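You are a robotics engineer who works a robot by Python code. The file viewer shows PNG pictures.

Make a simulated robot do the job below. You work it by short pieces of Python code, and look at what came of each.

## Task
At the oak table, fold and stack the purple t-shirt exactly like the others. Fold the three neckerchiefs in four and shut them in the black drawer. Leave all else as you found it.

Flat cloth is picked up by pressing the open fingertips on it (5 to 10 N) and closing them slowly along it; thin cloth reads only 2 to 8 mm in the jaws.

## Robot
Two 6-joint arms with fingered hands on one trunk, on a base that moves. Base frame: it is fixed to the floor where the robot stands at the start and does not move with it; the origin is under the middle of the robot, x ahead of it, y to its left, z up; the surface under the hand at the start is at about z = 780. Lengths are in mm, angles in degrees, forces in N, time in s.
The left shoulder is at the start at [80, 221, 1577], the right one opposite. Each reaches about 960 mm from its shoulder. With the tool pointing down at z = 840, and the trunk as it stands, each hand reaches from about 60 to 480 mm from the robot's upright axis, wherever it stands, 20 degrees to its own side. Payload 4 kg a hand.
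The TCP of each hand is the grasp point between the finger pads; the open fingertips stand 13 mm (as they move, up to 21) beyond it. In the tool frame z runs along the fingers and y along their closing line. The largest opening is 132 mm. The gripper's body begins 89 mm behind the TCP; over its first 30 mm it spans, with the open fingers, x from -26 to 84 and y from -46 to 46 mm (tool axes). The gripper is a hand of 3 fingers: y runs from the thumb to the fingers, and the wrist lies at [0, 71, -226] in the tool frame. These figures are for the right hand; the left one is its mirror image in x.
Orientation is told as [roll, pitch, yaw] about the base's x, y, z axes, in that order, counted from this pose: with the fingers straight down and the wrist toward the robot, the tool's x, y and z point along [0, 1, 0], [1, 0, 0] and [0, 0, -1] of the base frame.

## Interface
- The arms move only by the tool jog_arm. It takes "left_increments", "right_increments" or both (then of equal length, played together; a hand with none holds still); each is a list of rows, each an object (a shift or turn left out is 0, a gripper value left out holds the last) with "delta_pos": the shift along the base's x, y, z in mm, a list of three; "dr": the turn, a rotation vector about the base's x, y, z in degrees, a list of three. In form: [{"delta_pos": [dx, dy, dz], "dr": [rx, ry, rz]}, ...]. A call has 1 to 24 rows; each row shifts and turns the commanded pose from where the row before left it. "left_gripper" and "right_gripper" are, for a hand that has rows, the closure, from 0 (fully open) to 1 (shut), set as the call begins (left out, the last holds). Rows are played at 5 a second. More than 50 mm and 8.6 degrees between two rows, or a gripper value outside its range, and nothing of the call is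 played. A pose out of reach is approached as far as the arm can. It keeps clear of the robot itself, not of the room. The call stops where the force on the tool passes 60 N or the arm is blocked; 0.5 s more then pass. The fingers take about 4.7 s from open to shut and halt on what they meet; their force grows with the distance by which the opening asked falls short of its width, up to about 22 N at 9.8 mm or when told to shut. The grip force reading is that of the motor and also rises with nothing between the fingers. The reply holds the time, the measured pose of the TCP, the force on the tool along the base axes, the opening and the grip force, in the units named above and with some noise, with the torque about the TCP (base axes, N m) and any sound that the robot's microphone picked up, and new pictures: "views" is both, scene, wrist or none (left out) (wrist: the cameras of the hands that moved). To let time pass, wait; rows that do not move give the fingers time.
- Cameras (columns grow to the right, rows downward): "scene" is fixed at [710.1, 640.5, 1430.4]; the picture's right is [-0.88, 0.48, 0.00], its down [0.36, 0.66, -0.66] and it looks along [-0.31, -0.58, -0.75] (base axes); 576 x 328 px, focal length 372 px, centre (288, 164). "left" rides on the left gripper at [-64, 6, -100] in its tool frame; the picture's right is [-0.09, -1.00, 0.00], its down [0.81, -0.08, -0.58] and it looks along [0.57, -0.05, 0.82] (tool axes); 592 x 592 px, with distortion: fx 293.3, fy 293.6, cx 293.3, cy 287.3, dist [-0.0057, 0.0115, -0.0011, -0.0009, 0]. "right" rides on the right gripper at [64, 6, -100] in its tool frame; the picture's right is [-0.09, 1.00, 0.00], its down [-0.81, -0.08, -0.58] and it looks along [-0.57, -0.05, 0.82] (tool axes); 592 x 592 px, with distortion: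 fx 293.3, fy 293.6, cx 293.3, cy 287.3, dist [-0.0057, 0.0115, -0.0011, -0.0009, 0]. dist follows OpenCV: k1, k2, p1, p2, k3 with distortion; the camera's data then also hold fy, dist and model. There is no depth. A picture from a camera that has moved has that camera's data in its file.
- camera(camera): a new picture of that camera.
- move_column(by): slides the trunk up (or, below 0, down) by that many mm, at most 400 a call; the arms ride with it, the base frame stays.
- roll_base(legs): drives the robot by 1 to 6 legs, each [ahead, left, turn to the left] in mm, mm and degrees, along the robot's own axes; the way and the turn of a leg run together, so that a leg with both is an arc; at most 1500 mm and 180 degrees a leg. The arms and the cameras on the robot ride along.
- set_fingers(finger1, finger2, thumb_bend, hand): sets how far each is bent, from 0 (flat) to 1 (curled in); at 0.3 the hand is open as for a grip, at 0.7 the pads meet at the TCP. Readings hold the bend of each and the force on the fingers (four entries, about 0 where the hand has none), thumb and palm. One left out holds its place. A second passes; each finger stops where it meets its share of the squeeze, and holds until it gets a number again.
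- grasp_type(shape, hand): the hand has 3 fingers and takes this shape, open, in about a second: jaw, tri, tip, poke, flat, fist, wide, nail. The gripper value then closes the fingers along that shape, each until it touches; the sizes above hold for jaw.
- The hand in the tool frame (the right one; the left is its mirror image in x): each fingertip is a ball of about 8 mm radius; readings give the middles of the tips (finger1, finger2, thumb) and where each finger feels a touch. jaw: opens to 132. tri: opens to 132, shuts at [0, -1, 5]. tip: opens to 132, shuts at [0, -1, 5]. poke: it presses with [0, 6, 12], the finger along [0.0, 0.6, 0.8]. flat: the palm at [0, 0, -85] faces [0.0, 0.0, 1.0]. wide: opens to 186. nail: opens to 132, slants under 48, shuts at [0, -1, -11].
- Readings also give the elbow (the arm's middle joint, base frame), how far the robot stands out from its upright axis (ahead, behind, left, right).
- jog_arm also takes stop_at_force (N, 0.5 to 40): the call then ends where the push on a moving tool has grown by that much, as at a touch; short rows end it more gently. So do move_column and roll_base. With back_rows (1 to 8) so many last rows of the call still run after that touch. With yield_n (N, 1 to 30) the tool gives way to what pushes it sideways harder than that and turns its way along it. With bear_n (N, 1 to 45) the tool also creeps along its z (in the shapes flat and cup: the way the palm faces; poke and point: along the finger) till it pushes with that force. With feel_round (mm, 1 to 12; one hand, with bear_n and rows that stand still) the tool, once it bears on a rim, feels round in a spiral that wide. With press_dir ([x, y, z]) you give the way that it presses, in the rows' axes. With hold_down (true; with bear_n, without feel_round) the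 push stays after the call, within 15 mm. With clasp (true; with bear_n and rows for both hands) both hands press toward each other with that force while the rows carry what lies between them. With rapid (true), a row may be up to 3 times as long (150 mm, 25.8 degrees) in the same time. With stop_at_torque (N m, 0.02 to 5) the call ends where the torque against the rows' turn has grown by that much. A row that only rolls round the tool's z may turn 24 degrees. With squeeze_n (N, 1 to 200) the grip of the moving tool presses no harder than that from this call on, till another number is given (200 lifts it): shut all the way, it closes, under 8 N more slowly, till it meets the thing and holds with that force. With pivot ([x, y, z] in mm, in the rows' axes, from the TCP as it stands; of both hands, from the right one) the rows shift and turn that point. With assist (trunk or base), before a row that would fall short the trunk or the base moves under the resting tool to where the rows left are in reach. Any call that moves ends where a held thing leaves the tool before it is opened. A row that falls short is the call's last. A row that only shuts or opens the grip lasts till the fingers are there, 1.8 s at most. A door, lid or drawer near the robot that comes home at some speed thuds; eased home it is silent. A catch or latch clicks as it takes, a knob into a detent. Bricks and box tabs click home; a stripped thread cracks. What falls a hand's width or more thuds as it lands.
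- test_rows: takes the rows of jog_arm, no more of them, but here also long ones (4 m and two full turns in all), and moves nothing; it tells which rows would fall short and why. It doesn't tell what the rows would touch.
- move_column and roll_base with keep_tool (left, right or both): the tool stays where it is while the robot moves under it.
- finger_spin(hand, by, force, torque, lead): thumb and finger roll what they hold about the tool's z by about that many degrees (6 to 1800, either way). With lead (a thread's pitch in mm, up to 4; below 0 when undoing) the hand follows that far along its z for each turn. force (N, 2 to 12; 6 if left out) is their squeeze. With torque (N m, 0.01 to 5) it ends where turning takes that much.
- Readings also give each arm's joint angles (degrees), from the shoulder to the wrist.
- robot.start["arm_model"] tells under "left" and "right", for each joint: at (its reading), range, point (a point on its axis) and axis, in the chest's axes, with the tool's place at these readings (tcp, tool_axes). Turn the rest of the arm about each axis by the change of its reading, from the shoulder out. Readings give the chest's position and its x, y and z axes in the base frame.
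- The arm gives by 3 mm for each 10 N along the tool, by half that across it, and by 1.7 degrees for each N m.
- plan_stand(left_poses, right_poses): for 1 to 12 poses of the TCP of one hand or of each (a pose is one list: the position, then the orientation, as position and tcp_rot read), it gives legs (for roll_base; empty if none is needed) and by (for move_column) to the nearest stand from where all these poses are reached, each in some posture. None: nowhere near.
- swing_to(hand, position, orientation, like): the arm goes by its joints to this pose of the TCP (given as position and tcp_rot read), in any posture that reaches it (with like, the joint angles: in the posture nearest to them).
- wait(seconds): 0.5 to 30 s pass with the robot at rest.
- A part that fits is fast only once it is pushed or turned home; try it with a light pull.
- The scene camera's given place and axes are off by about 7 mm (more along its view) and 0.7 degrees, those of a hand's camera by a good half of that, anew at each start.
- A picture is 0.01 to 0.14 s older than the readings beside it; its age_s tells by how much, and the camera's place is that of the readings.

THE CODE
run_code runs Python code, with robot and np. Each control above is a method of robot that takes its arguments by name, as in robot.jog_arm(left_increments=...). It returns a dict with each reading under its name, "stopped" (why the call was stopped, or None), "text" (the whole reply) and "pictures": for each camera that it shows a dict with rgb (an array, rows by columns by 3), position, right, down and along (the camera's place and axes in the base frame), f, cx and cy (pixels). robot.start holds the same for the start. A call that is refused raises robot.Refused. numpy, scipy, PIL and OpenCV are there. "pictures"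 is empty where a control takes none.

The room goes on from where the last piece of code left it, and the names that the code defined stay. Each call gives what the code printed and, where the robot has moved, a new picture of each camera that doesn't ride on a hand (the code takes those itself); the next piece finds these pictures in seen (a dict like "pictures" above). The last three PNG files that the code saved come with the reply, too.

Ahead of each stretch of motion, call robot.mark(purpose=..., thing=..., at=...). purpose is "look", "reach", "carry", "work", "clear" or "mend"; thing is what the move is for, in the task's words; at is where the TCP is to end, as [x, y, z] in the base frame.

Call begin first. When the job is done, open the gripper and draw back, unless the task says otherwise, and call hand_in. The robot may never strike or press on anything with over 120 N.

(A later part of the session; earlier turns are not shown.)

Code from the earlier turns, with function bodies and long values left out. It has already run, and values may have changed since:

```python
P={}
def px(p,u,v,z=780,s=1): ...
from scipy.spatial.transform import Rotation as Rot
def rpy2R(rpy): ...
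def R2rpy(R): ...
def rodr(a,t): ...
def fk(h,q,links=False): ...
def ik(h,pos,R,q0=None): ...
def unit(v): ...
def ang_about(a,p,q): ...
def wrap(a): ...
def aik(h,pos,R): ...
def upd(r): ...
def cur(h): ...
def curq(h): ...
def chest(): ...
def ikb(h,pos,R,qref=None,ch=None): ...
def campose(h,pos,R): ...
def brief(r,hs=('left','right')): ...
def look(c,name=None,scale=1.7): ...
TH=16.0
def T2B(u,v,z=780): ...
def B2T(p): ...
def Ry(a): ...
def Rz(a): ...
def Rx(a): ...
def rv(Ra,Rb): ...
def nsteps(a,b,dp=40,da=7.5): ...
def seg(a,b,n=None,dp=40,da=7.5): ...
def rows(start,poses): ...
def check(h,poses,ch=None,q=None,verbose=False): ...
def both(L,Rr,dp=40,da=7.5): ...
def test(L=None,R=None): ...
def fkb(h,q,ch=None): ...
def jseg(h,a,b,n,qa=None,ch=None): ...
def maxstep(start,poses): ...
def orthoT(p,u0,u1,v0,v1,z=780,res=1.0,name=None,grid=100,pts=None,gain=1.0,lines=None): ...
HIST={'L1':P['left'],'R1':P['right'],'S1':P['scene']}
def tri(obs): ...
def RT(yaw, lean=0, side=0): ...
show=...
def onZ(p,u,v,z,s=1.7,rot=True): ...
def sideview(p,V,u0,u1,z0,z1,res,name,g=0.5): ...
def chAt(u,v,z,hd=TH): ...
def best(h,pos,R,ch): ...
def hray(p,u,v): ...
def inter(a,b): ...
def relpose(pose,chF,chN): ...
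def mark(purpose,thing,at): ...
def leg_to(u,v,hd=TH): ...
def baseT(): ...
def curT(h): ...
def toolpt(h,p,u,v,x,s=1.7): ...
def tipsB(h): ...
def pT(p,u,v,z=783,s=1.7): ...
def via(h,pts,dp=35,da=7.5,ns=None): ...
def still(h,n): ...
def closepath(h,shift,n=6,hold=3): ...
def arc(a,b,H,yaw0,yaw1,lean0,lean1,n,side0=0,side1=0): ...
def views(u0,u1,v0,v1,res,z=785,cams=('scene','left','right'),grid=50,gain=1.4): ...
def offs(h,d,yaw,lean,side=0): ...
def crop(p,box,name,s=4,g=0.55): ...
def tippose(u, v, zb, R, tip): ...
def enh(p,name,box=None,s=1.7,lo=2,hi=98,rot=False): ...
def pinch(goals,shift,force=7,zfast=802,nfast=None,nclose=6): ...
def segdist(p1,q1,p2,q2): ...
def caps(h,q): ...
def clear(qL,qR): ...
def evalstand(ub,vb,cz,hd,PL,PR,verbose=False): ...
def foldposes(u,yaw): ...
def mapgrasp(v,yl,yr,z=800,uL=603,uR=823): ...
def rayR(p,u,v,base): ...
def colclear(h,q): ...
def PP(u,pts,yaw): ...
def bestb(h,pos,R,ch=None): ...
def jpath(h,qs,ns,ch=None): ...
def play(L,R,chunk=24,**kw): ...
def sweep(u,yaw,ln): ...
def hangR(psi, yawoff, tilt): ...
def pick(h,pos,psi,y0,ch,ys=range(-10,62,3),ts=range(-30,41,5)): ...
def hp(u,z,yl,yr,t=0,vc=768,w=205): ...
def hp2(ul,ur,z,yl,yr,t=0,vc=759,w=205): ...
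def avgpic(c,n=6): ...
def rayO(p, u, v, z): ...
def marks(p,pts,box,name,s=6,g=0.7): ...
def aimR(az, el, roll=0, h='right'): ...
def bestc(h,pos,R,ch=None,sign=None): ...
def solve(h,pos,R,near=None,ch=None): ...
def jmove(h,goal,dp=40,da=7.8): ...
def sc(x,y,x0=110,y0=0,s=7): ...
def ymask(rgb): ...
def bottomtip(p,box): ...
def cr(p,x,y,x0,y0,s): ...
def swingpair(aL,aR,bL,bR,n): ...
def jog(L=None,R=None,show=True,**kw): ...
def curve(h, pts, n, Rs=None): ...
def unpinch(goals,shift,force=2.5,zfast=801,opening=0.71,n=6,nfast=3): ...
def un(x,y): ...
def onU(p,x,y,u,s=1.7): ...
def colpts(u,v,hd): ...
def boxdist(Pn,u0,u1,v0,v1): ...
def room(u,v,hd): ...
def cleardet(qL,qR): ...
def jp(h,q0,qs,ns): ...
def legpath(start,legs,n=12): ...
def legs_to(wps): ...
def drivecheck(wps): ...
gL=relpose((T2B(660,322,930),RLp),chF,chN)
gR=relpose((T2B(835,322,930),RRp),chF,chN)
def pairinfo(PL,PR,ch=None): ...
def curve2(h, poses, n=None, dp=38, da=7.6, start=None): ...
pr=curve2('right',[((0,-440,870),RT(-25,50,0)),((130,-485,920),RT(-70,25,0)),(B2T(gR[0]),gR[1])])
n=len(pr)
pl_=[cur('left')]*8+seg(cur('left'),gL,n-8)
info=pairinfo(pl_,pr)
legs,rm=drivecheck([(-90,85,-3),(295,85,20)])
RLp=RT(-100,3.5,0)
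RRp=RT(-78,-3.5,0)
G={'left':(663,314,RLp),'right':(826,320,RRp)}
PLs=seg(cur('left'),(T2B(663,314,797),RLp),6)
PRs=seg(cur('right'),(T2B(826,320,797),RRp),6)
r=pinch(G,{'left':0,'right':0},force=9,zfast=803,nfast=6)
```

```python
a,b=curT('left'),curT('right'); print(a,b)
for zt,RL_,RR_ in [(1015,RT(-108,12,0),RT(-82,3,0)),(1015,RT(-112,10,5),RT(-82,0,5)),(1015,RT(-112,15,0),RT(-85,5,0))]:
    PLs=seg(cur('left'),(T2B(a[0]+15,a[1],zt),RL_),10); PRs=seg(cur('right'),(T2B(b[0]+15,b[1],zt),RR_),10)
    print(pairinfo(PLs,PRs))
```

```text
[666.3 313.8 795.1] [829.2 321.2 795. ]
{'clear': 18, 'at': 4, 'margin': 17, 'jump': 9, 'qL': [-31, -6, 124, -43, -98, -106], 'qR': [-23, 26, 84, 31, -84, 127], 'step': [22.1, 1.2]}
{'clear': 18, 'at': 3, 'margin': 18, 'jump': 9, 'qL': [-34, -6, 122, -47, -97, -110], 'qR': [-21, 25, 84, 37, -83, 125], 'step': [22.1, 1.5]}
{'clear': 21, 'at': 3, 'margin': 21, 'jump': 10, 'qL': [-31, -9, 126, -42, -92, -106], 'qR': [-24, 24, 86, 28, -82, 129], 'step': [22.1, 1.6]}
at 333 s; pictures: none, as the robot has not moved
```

```python
PLs=seg(cur('left'),(T2B(a[0]+15,a[1],1018),RT(-108,13,0)),10); PRs=seg(cur('right'),(T2B(b[0]+15,b[1],1018),RT(-83,3,0)),10)
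mark('work','yellow neckerchief',PRs[-1][0])
r=jog(PLs[:3],PRs[:3])
for c in ('left','right'): show(look(c),c[0]+'.png',rot=(c=='left'))
```

```text
t=334.3 stopped=None base=[270.3, 160.6, 34.9] chest_z=1480.8
 left: p=[557.4, 486.7, 858.1] rot=[6.2, 1.4, -86.3] F=[3.5, 1.6, 0.0] w=0.0 gf=21.9 q=[-31.2, -7.9, 0.0, 100.4, -41.6, -87.0, -87.7]
 right: p=[711.1, 537.2, 856.9] rot=[-2.0, 0.4, -63.3] F=[-3.6, -1.6, -0.6] w=0.7 gf=21.8 q=[-22.4, 26.1, 0.0, 57.2, 38.4, -66.6, 111.0]
at 334 s; pictures: scene, l.png, r.png
```

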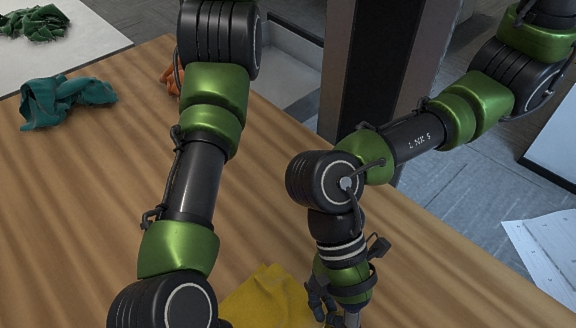

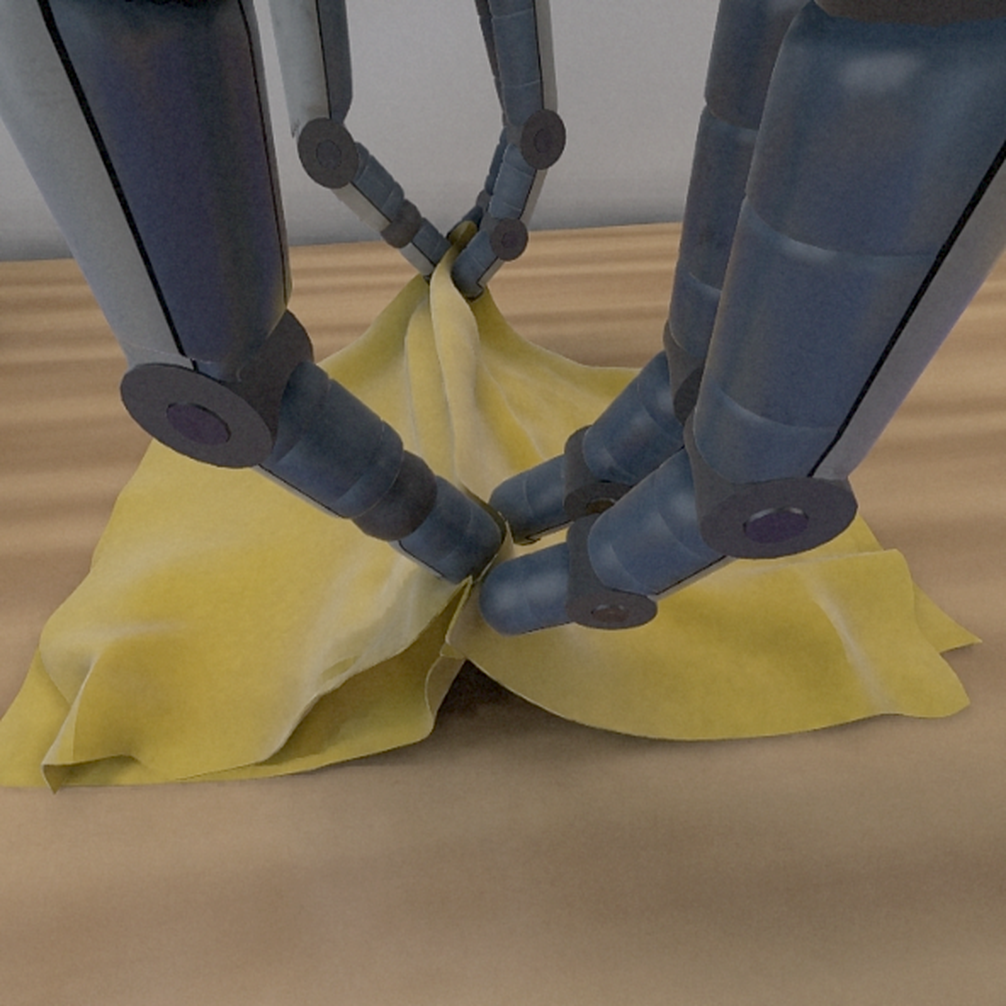

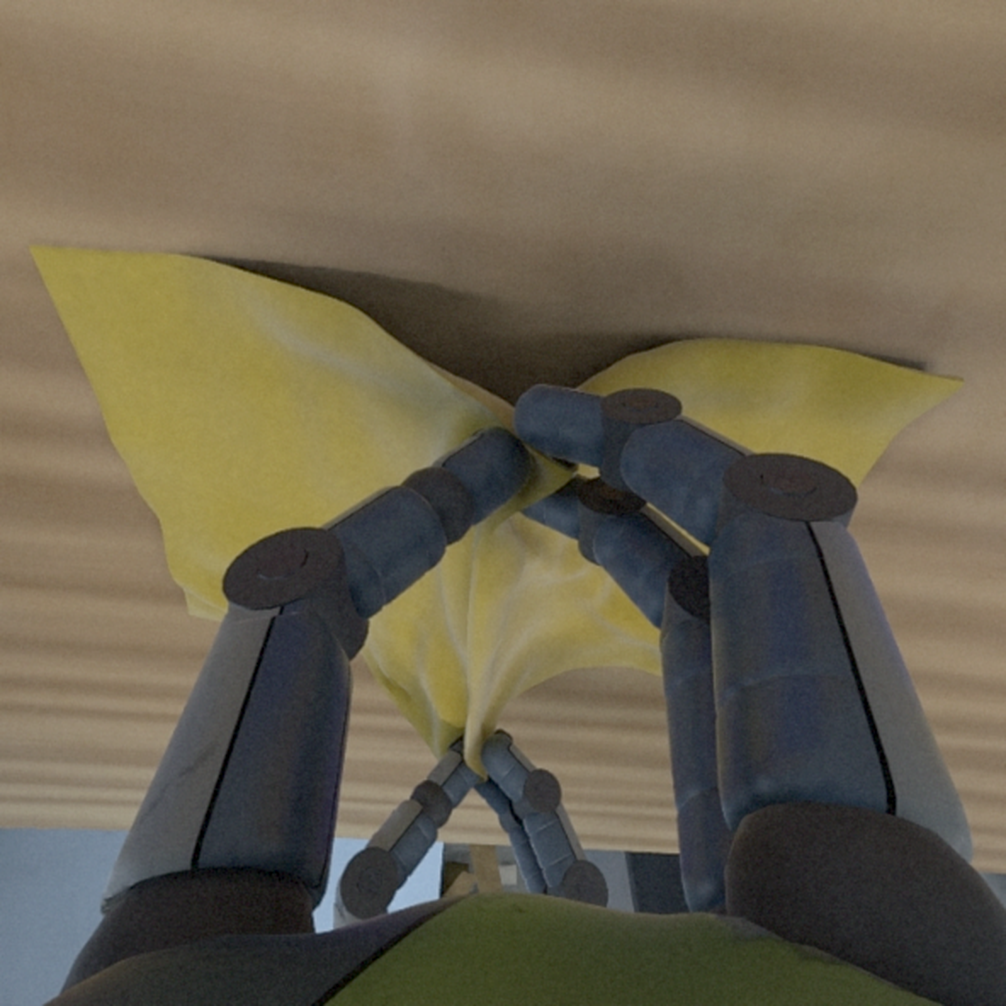

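```python
PLs=seg(cur('left'),(T2B(a[0]+17,a[1],1022),RT(-106,12,0)),7); PRs=seg(cur('right'),(T2B(b[0]+14,b[1],1022),RT(-83,3,0)),7)
r=jog(PLs,PRs)
for c in ('left','right','scene'): show(look(c),c[0]+'.png',rot=(c=='left'))
```

```text
t=336.3 stopped=None base=[270.3, 160.6, 34.9] chest_z=1480.8
 left: p=[570.2, 490.9, 1021.9] rot=[11.5, 3.1, -89.5] F=[2.4, 0.1, -0.6] w=0.0 gf=22.0 q=[-31.3, -5.6, 0.0, 125.1, -43.3, -100.7, -105.0]
 right: p=[722.2, 541.5, 1022.3] rot=[3.3, -0.4, -67.3] F=[-3.4, -1.3, -1.0] w=0.4 gf=21.9 q=[-23.4, 25.0, 0.0, 86.9, 29.6, -84.6, 128.9]
at 338 s; pictures: scene, l.png, r.png, s.png
```

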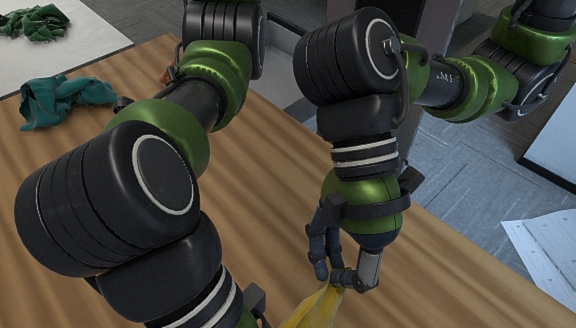

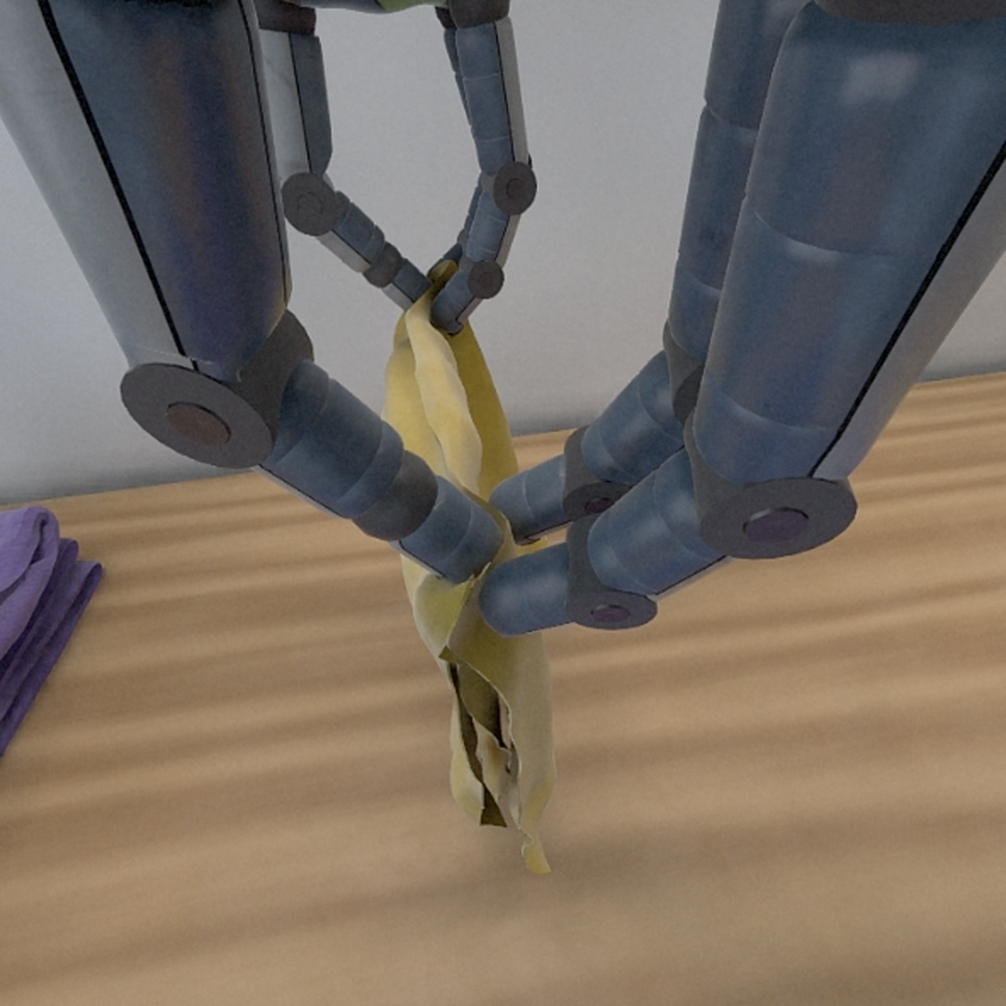

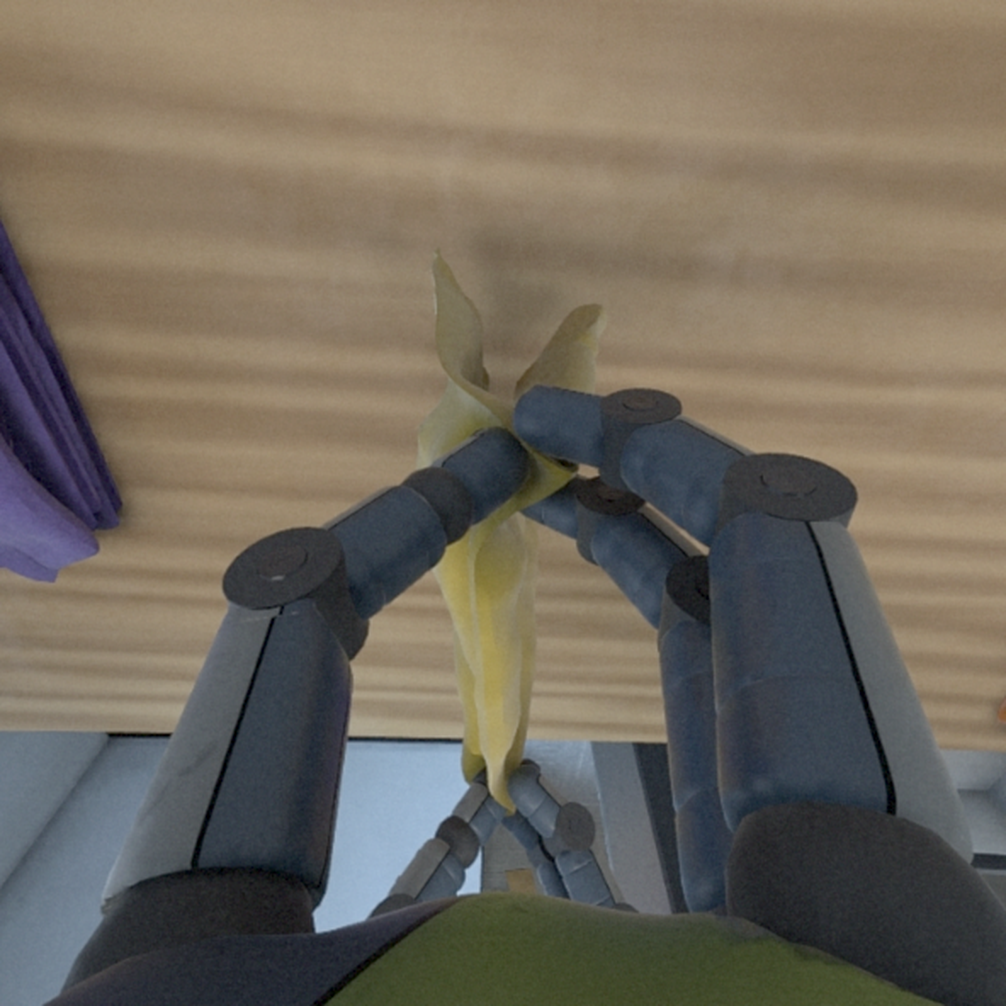

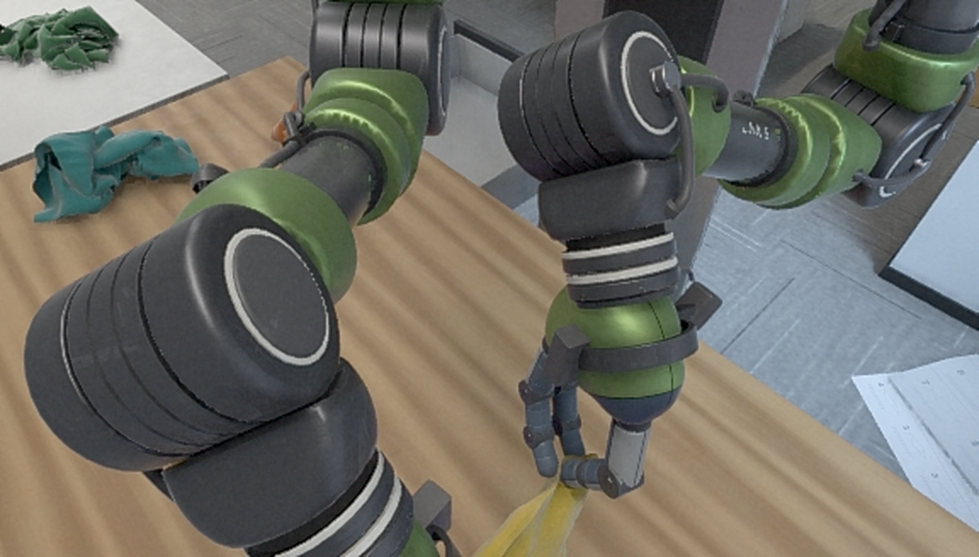

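```python
def pairpose(u,v,z,psi,tilt,d,yl=-10,yr=10,ll=4,lr=-4):
    # pair axis (left->right) at azimuth psi; tilt: fingertips swing toward the thumb side
    B=Rz(TH+psi)@Rx(tilt)@Rz(-TH); ax=Rz(TH+psi)@np.array([1.,0,0]); M=T2B(u,v,z)
    return (M-ax*d/2,B@RT(-90+yl,ll,0)),(M+ax*d/2,B@RT(-90+yr,lr,0))
L_,R_=pairpose(100,-390,650,-90,15,160); print(np.round(Rz(-TH)@L_[1],2),B2T(L_[0]),B2T(R_[0]))
way=[(285,1000,0),(285,850,0),(220,820,5),(62,645,14)]
res=[]
for cz in (1340,1400,1460):
  for hd in (-45,-55,-65,-75):
    for ub in (-260,-180,-100,-20):
      for vb in (-90,-30,30,90):
        rm=room(ub,vb,hd)
        if rm<40: continue
        pp=[pairpose(u,-390,z,-90,t,160,-12,10,6,-2) for u,z,t in way[1:]]
        e=evalstand(ub,vb,cz,hd,[p[0] for p in pp],[p[1] for p in pp])
        if e[0]>5: res.append((e,cz,hd,ub,vb,rm))
res.sort(key=lambda t:-min(t[0][0],t[0][1]+5))
for cz in (1340,1400,1460):
    for r_ in [x for x in res if x[1]==cz][:8]: print(r_)
```

```text
[[-0.19 -0.95  0.26]
 [-0.98  0.17 -0.07]
 [ 0.02 -0.27 -0.96]] [ 100. -310.  650.] [ 100. -470.  650.]
((37, 38, 44), 1340, -45, -260, 30, 172)
((30, 49, 47), 1340, -45, -260, -30, 226)
((29, 29, 45), 1340, -45, -180, -30, 224)
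((29, 34, 47), 1340, -55, -180, -30, 228)
((32, 23, 44), 1340, -55, -180, 30, 211)
((27, 29, 45), 1340, -65, -180, 30, 211)
((25, 52, 56), 1340, -55, -260, -90, 224)
((24, 52, 49), 1340, -55, -260, -30, 226)
((40, 34, 49), 1400, -45, -180, 30, 211)
((37, 42, 48), 1400, -55, -180, 30, 211)
((36, 47, 49), 1400, -55, -180, -30, 228)
((35, 59, 51), 1400, -45, -260, -30, 226)
((33, 42, 49), 1400, -45, -180, -30, 224)
((30, 51, 51), 1400, -65, -180, -30, 224)
((29, 50, 54), 1400, -55, -180, -90, 178)
((28, 68, 56), 1400, -45, -260, -90, 238)
((35, 47, 62), 1460, -55, -180, -90, 178)
((32, 56, 60), 1460, -55, -100, -90, 132)
((31, 59, 62), 1460, -45, -180, -90, 182)
((30, 61, 60), 1460, -45, -180, -30, 224)
((30, 52, 62), 1460, -45, -100, -90, 126)
((30, 50, 63), 1460, -65, -100, -30, 191)
((29, 51, 69), 1460, -55, -100, -30, 181)
((27, 47, 59), 1460, -65, -100, -90, 136)
at 338 s; pictures: none, as the robot has not moved
```

```python
def carried(pp,pts):
    (u,v),hd=baseT(); hd-=TH; rel=[Rz(-hd)@np.r_[np.array(q[:2])-[u,v],0] for q in pts]
    return [[(Rz(h)@q)[:2]+[a,b] for q in rel] for a,b,h in pp]
for st in [(-150,-60,-55),(-140,-70,-58),(-170,-50,-52)]:
    pp=[pairpose(u,-390,z,-90,t,160,-12,10,6,-2) for u,z,t in way]
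    print(st,room(*st),evalstand(st[0],st[1],1481,st[2],[p[0] for p in pp],[p[1] for p in pp]))
wps=[(-170,95,5),(-150,-60,-55)]
legs,rm=drivecheck(wps); print(legs,min(rm))
(u,v),hd=baseT(); pp=legpath((u,v,hd-TH),legs)
cc=carried(pp,[curT('left')+[-25,0,0],curT('right')+[25,0,0]])
print([np.round(c).astype(int).tolist() for c in cc[11::2]])
print(min(boxdist(np.array(c),350,560,-540,-195) for c in cc))
```

```text
(-150, -60, -55) 185 (22, 60, 68)
(-140, -70, -58) 172 (18, 46, 68)
(-170, -50, -52) 205 (21, 66, 71)
[[-461.8, 113.1, -13.9], [87.6, -138.3, -60.0]] 54
[[[230, 238], [436, 194]], [[264, 143], [458, 64]], [[280, 44], [458, -68]], [[279, -56], [435, -197]], [[260, -155], [390, -321]], [[225, -249], [323, -435]], [[174, -335], [239, -535]]]
0.0
at 338 s; pictures: none, as the robot has not moved
```

```python
out=[]
for st in [(-190,-70,-55),(-210,-80,-52),(-220,-90,-52),(-200,-60,-58)]:
    pp=[pairpose(u,-390,z,-90,t,160,-12,10,6,-2) for u,z,t in way]
    e=evalstand(st[0],st[1],1481,st[2],[p[0] for p in pp],[p[1] for p in pp])
    for mid in [(-250,90,-15),(-250,60,-25),(-230,110,-30),(-280,60,-30),(-200,120,-40)]:
        legs,rm=drivecheck([mid,st]); (u,v),hd=baseT(); pq=legpath((u,v,hd-TH),legs)
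        cc=carried(pq,[curT('left')+[-25,0,0],curT('right')+[25,0,0]])
        out.append((st,e,mid,min(rm),round(min(boxdist(np.array(c),350,560,-540,-195) for c in cc))))
for o in out: print(o)
```

```text
((-190, -70, -55), (-99, 0, 0), (-250, 90, -15), 50, 7)
((-190, -70, -55), (-99, 0, 0), (-250, 60, -25), 43, 29)
((-190, -70, -55), (-99, 0, 0), (-230, 110, -30), 51, 31)
((-190, -70, -55), (-99, 0, 0), (-280, 60, -30), 41, 16)
((-190, -70, -55), (-99, 0, 0), (-200, 120, -40), 52, 0)
((-210, -80, -52), (-99, 0, 0), (-250, 90, -15), 50, 10)
((-210, -80, -52), (-99, 0, 0), (-250, 60, -25), 43, 29)
((-210, -80, -52), (-99, 0, 0), (-230, 110, -30), 51, 32)
((-210, -80, -52), (-99, 0, 0), (-280, 60, -30), 41, 16)
((-210, -80, -52), (-99, 0, 0), (-200, 120, -40), 52, 0)
((-220, -90, -52), (-99, 0, 0), (-250, 90, -15), 50, 12)
((-220, -90, -52), (-99, 0, 0), (-250, 60, -25), 43, 30)
((-220, -90, -52), (-99, 0, 0), (-230, 110, -30), 51, 32)
((-220, -90, -52), (-99, 0, 0), (-280, 60, -30), 41, 16)
((-220, -90, -52), (-99, 0, 0), (-200, 120, -40), 52, 0)
((-200, -60, -58), (-99, 0, 0), (-250, 90, -15), 50, 15)
((-200, -60, -58), (-99, 0, 0), (-250, 60, -25), 43, 30)
((-200, -60, -58), (-99, 0, 0), (-230, 110, -30), 51, 33)
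((-200, -60, -58), (-99, 0, 0), (-280, 60, -30), 41, 16)
((-200, -60, -58), (-99, 0, 0), (-200, 120, -40), 52, 0)
at 338 s; pictures: none, as the robot has not moved
```

```python
st=(-240,-50,-48)
pp=[pairpose(u,-390,z,-90,t,160,-12,10,6,-2) for u,z,t in [(270,950,0)]+way[1:]]
print(evalstand(st[0],st[1],1410,st[2],[p[0] for p in pp],[p[1] for p in pp]))
legs,rm=drivecheck([(-215,85,-22),st]); (u,v),hd=baseT(); pq=legpath((u,v,hd-TH),legs)
cc=carried(pq,[curT('left')+[-25,0,0],curT('right')+[25,0,0]]); dmin=min(boxdist(np.array(c),350,560,-540,-195) for c in cc)
print(legs,min(rm),dmin); assert min(rm)>35 and dmin>20
mark('carry','yellow neckerchief',T2B(62,-470,645))
r=upd(robot.roll_base(legs=legs)); print(r['stopped'],baseT(),curT('left'),curT('right'))
if not r['stopped']:
    r=upd(robot.move_column(by=-70)); print(r['stopped'],chest()[0],curT('left'),curT('right'))
for c in ('left','right','scene'): show(look(c),c[0]+'.png',rot=(c=='left'))
```

```text
(26, 61, 53)
[[-530.1, -9.2, -40.9], [57.4, -126.0, -26.0]] 50 5.563949787389845
Traceback (most recent call last):
  File "code145", line 6, in <module>
    print(legs,min(rm),dmin); assert min(rm)>35 and dmin>20
                                     ^^^^^^^^^^^^^^^^^^^^^^
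AssertionError
at 338 s; pictures: none, as the robot has not moved
```

```python
def pickdrive(st,mids,pts,box):
    out=[]
    for mid in mids:
        legs,rm=drivecheck([mid,st]); (u,v),hd=baseT(); pq=legpath((u,v,hd-TH),legs)
        d=min(boxdist(np.array(c),*box) for c in carried(pq,pts)) if box else 99
        out.append((min(min(rm),d),mid,min(rm),round(d),legs))
    return sorted(out,key=lambda t:-t[0])
o=pickdrive(st,[(a_,b_,c_) for a_ in (-280,-250,-220) for b_ in (50,80,110) for c_ in (-15,-25,-35)],[curT('left')+[-25,0,0],curT('right')+[25,0,0]],(350,560,-540,-195))
print(o[:3]); assert o[0][0]>25
mark('carry','yellow neckerchief',T2B(62,-470,645))
r=upd(robot.roll_base(legs=o[0][4])); print(r['stopped'],baseT(),curT('left'),curT('right'))
if not r['stopped']:
    r=upd(robot.move_column(by=-70)); print(r['stopped'],chest()[0],curT('left'),curT('right'))
for c in ('left','right','scene'): show(look(c),c[0]+'.png',rot=(c=='left'))
```

```text
[(50, (-280, 110, -25), 50, 64, [[-599.3, -1.1, -43.9], [128.2, -105.5, -23.0]]), (45, (-280, 80, -25), 45, 61, [[-597.7, -31.8, -43.9], [110.2, -81.3, -23.0]]), (np.float64(43.331572623728334), (-280, 110, -15), 51, 43, [[-591.2, 50.6, -33.9], [119.3, -117.1, -33.0]])]
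None (array([-239.,  -53.]), -30.7) [ 132.9 -307.2 1021.2] [ 204.9 -450.7 1022. ]
None [-211.3 -119.1 1410.8] [ 133.2 -306.2  952.3] [ 205.5 -448.7  952.7]
at 348 s; pictures: scene, l.png, r.png, s.png
```

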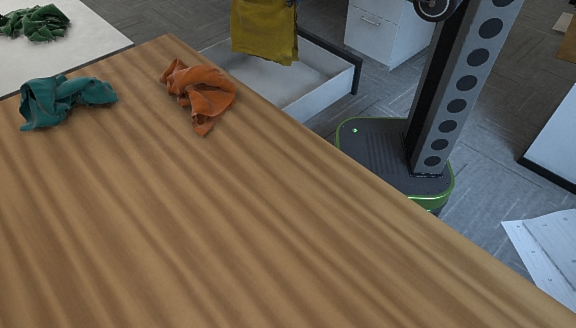

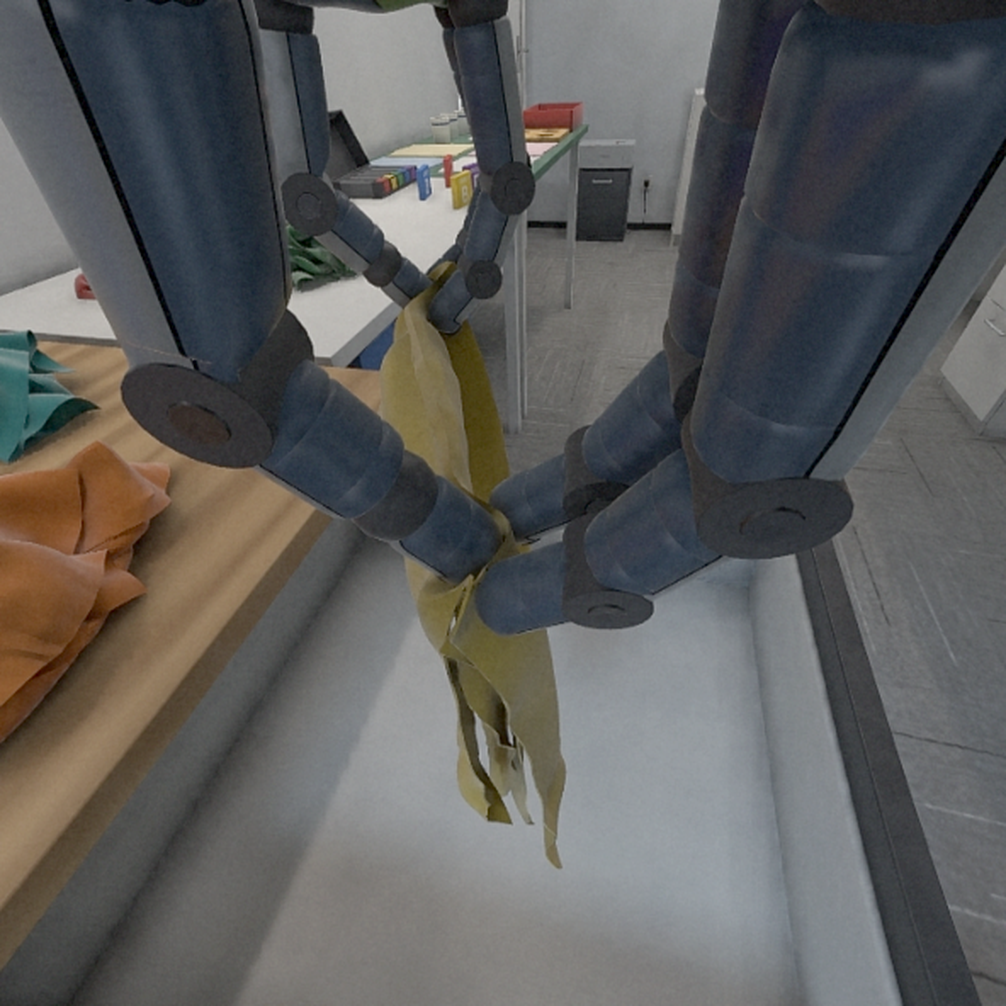

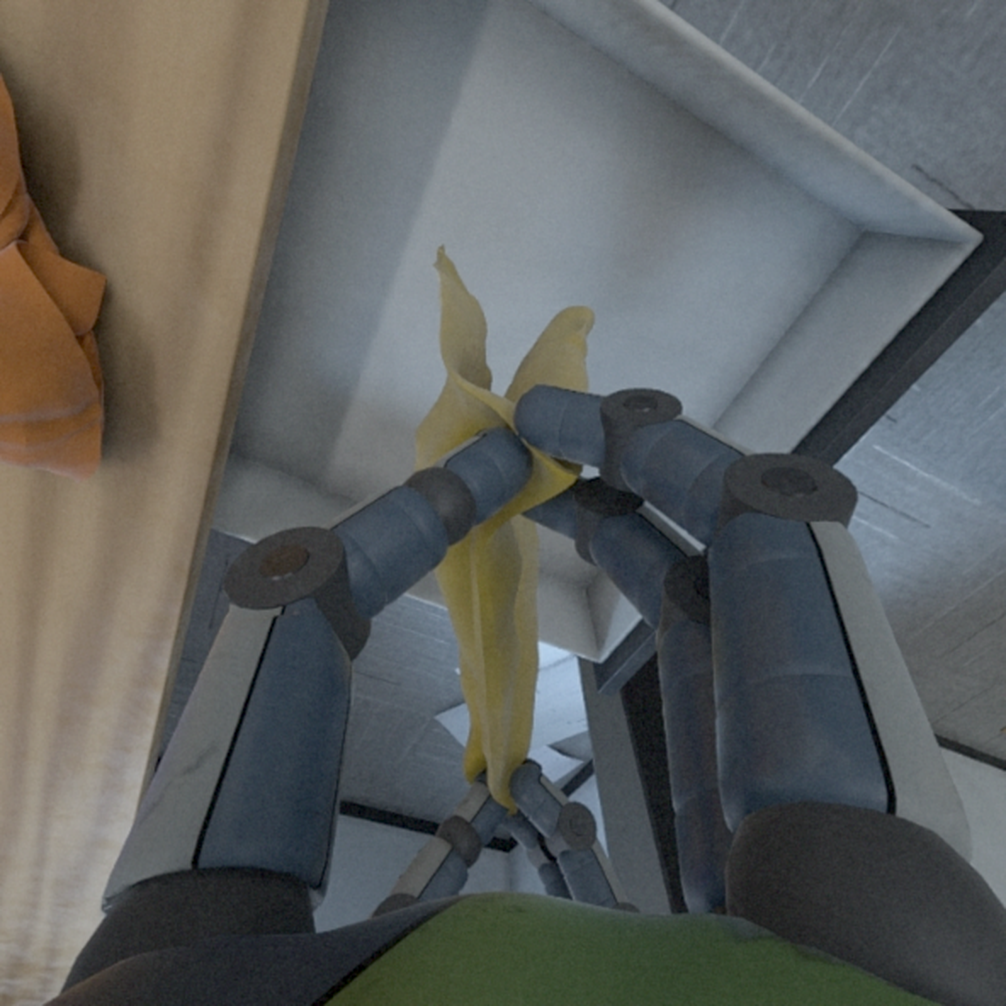

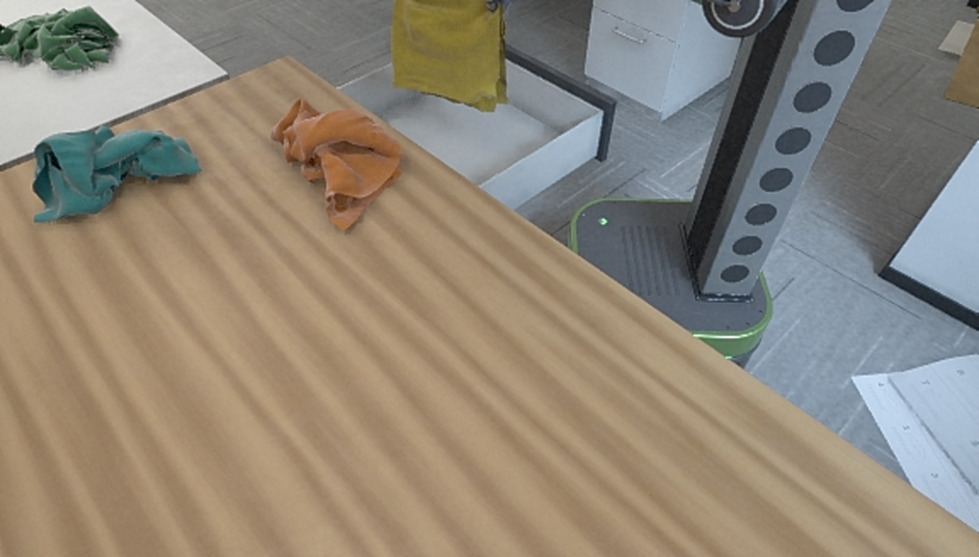

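```python
pr_=P['right']; pl2=P['left']; ps2=P['scene']
for nm,obs in [('floorFR',[(pr_,865,232,1.7),(HIST['Sd'],190+402/5,226/5,1),(pl2,*un(752,562),1.7)]),('floorFR2',[(pr_,865,232,1.7),(HIST['Sd'],190+402/5,226/5,1)]),('topFR',[(pr_,972,240,1.7),(HIST['Sd'],190+398/5,104/5,1)]),('topFL',[(pr_,598,660,1.7),(HIST['Sd'],190+818/5,326/5,1)]),('endfar',[(pr_,441,247,1.7),(ps2,394,87,1.7)]),('endnear',[(pl2,*un(505,823),1.7),(ps2,492,110,1.7)])]:
    X,e=tri(obs); print(nm,np.round(B2T(X),1),e)
for z in (615,625,635): print(z,pT(pr_,865,232,z),pT(pr_,588,588,z),pT(pr_,235,452,z),pT(pl2,*un(800,960),z),pT(pl2,*un(120,940),z))
```

```text
floorFR [ -35.2 -596.7  632.9] [np.float64(4.9), np.float64(16.7), np.float64(20.6)]
floorFR2 [ -44.7 -596.8  611.9] [np.float64(2.4), np.float64(2.4)]
topFR [ -44.7 -598.5  714.6] [np.float64(0.4), np.float64(0.4)]
topFL [ -34.9 -178.6  721.9] [np.float64(1.0), np.float64(1.0)]
endfar [ 244.5 -462.5  770.1] [np.float64(0.1), np.float64(0.1)]
endnear [ 140.3 -302.   746.4] [np.float64(1.9), np.float64(1.9)]
615 [ -45.4 -595.5  615. ] [ -43.3 -178.   615. ] [ 366.4 -181.9  615. ] [ -43.5 -305.9  615. ] [ 384.  -210.6  615. ]
625 [ -39.1 -593.4  625. ] [ -37.1 -185.4  625. ] [ 363.3 -189.1  625. ] [ -39.9 -304.   625. ] [ 377.5 -211.   625. ]
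635 [ -32.9 -591.2  635. ] [ -30.9 -192.7  635. ] [ 360.2 -196.4  635. ] [ -36.2 -302.1  635. ] [ 371.  -211.3  635. ]
at 348 s; pictures: none, as the robot has not moved
```

```python
def pairpath(wps,d,hp=(-12,10,6,-2),dp=30):
    pp=[pairpose(u,v,z,psi,t,d,*hp) for u,v,z,psi,t in wps]
    L=curve2('left',[(B2T(p[0][0]),p[0][1]) for p in pp],dp=dp); R=curve2('right',[(B2T(p[1][0]),p[1][1]) for p in pp],dp=dp)
    return L,R
def pairseg(wps,ns,d,hp=(-12,10,6,-2)):
    pp=[pairpose(u,v,z,psi,t,d,*hp) for u,v,z,psi,t in wps]
    L=via('left',[p[0] for p in pp],ns=ns); R=via('right',[p[1] for p in pp],ns=ns)
    for i in range(len(L)):   # hold the distance between the hands
        m=(L[i][0]+R[i][0])/2; e=unit(R[i][0]-L[i][0]); L[i]=(m-e*d/2,L[i][1]); R[i]=(m+e*d/2,R[i][1])
    return L,R
d=np.linalg.norm(cur('left')[0]-cur('right')[0]); print(d)
L1,R1=pairseg([(280,-388,890,-90,0),(293,-388,842,-90,0)],[7,3],160)
print(pairinfo(L1,R1))
mark('carry','yellow neckerchief',T2B(85,-468,640))
r=jog(L1,R1); assert not r['stopped']
show(look('left'),'l0.png',rot=True)
L2,R2=pairseg([(250,-388,808,-90,3),(95,-388,662,-90,14)],[3,10],160)
print(pairinfo(L2,R2))
r=jog(L2,R2)
for c in ('left','right'): show(look(c),c[0]+'.png',rot=(c=='left'))
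```

```text
159.84370491201707
{'clear': 30, 'at': 0, 'margin': 19, 'jump': 7, 'qL': [-5, 2, 98, -23, -66, -136], 'qR': [-25, 42, 39, 28, -49, 137], 'step': [23.0, 3.1]}
t=350.1 stopped=None base=[-214.8, -116.3, -30.7] chest_z=1411.0
 left: p=[366.7, -215.1, 841.4] rot=[6.0, 1.1, -175.9] F=[0.6, -2.2, 0.1] w=0.0 gf=22.1 q=[-4.7, 1.8, 0.0, 99.3, -23.0, -66.0, -135.6]
 right: p=[410.2, -368.7, 841.4] rot=[-2.0, 0.2, -154.1] F=[-0.8, 1.6, -0.4] w=0.0 gf=21.6 q=[-25.3, 40.8, 0.0, 41.5, 27.7, -50.4, 137.6]
{'clear': 65, 'at': 11, 'margin': 36, 'jump': 6, 'qL': [-44, -4, 70, -61, -65, -74], 'qR': [-11, 9, 55, 64, -40, 91], 'step': [21.3, 1.1]}
t=354.7 stopped=None base=[-214.9, -116.3, -30.7] chest_z=1411.0
 left: p=[175.6, -270.7, 662.8] rot=[2.9, 15.5, -176.4] F=[-0.2, -3.5, 0.2] w=0.0 gf=21.7 q=[-44.5, -4.2, 0.0, 70.4, -61.4, -65.8, -73.3]
 right: p=[220.0, -424.8, 662.7] rot=[0.6, 14.3, -153.5] F=[-1.7, 2.8, -0.4] w=0.0 gf=21.9 q=[-11.3, 8.8, 0.0, 55.6, 64.2, -39.9, 90.9]
at 355 s; pictures: scene, l0.png, l.png, r.png
```

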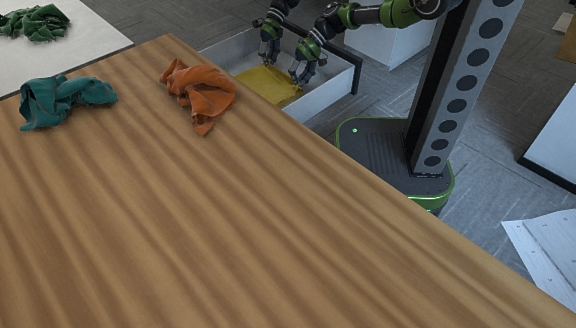

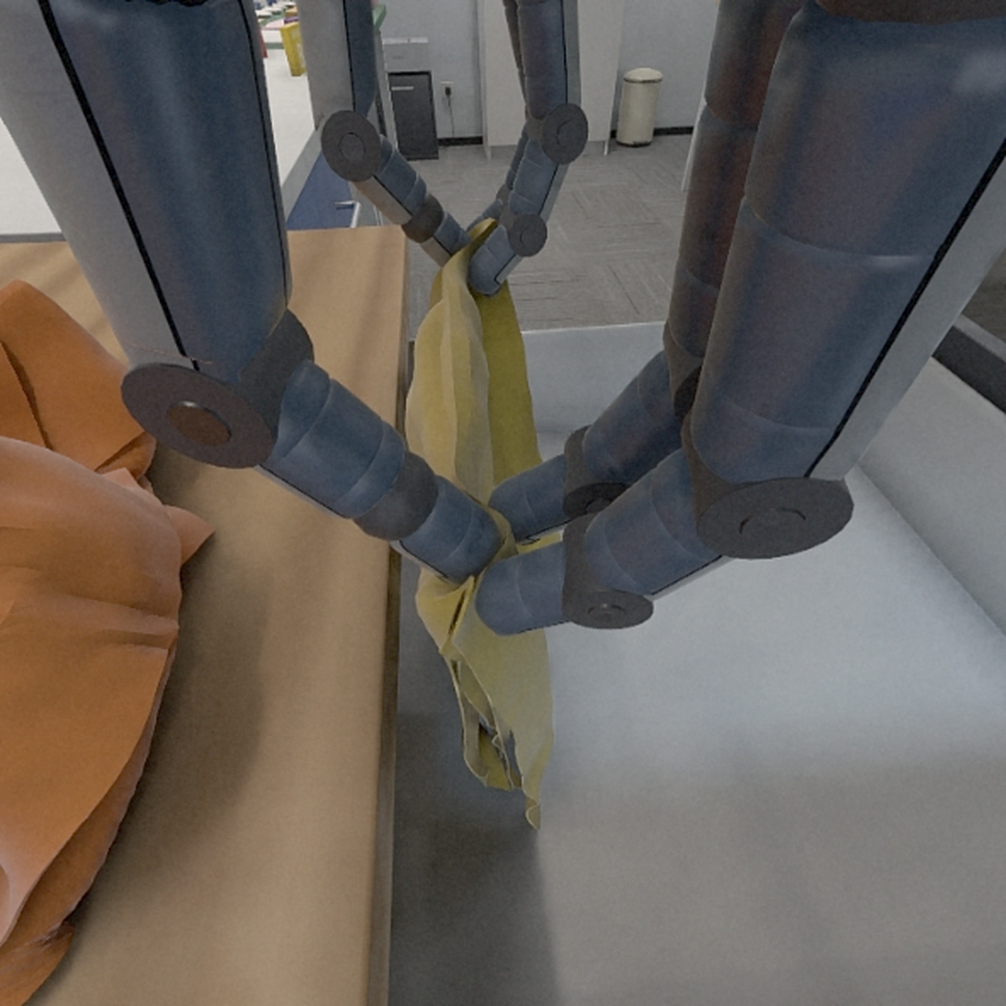

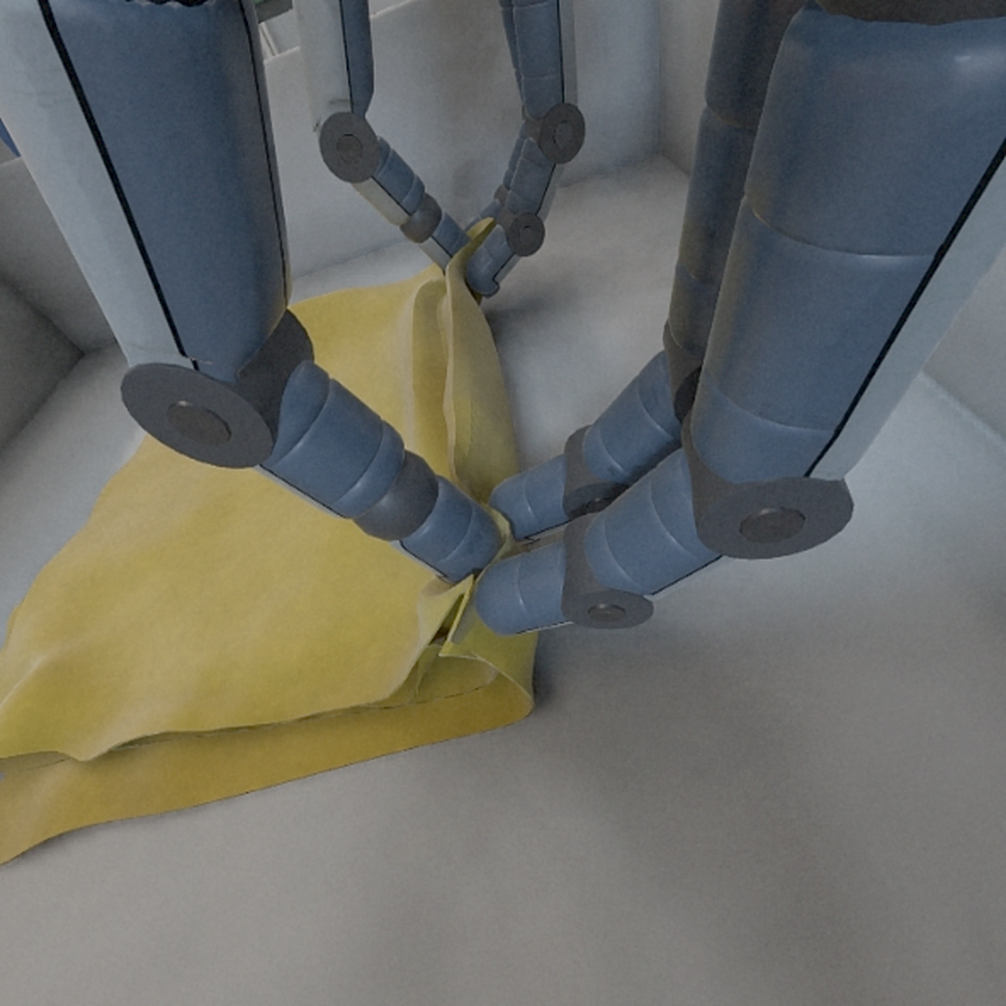

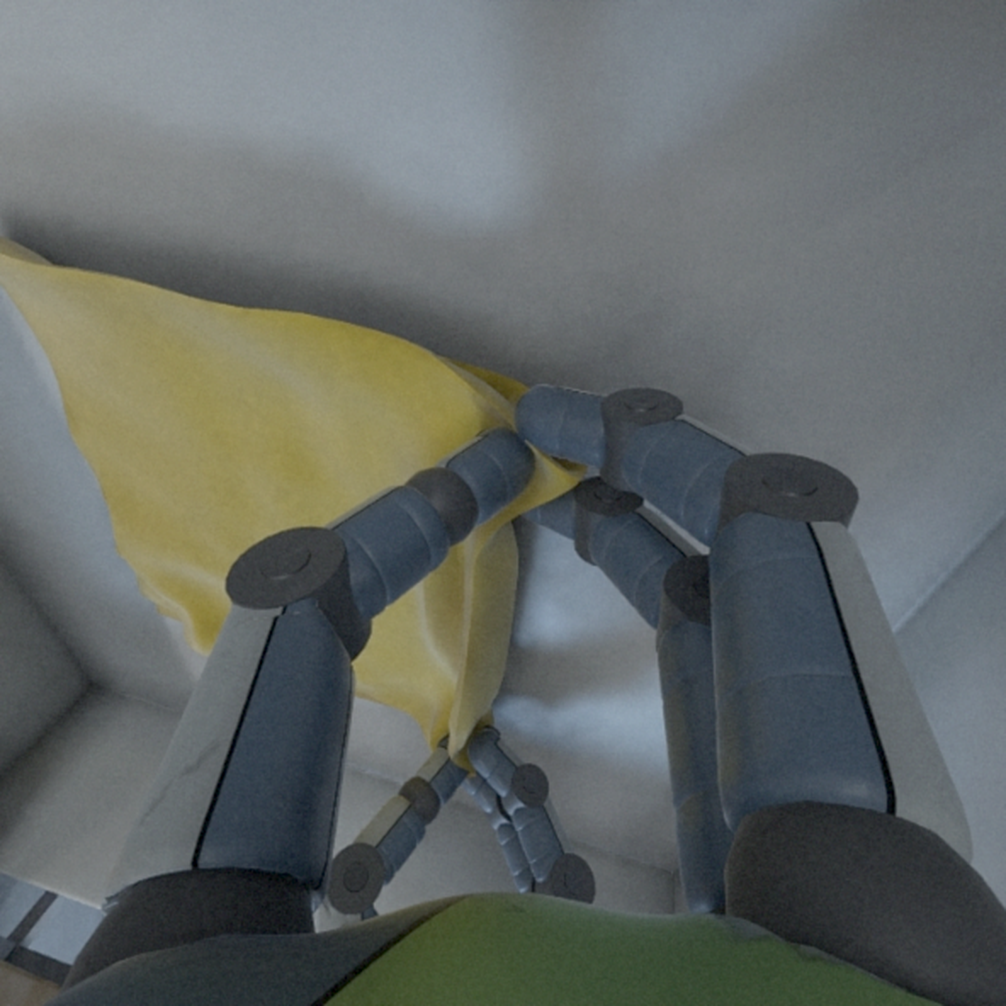

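```python
print(curT('left'),curT('right'))
views(-50,380,-610,-170,0.45,z=624,cams=('scene','left','right'))
```

```text
[  94.2 -308.6  662.8] [  94.4 -469.   662.7]
at 355 s; pictures: o_scene.png, o_left.png, o_right.png
```

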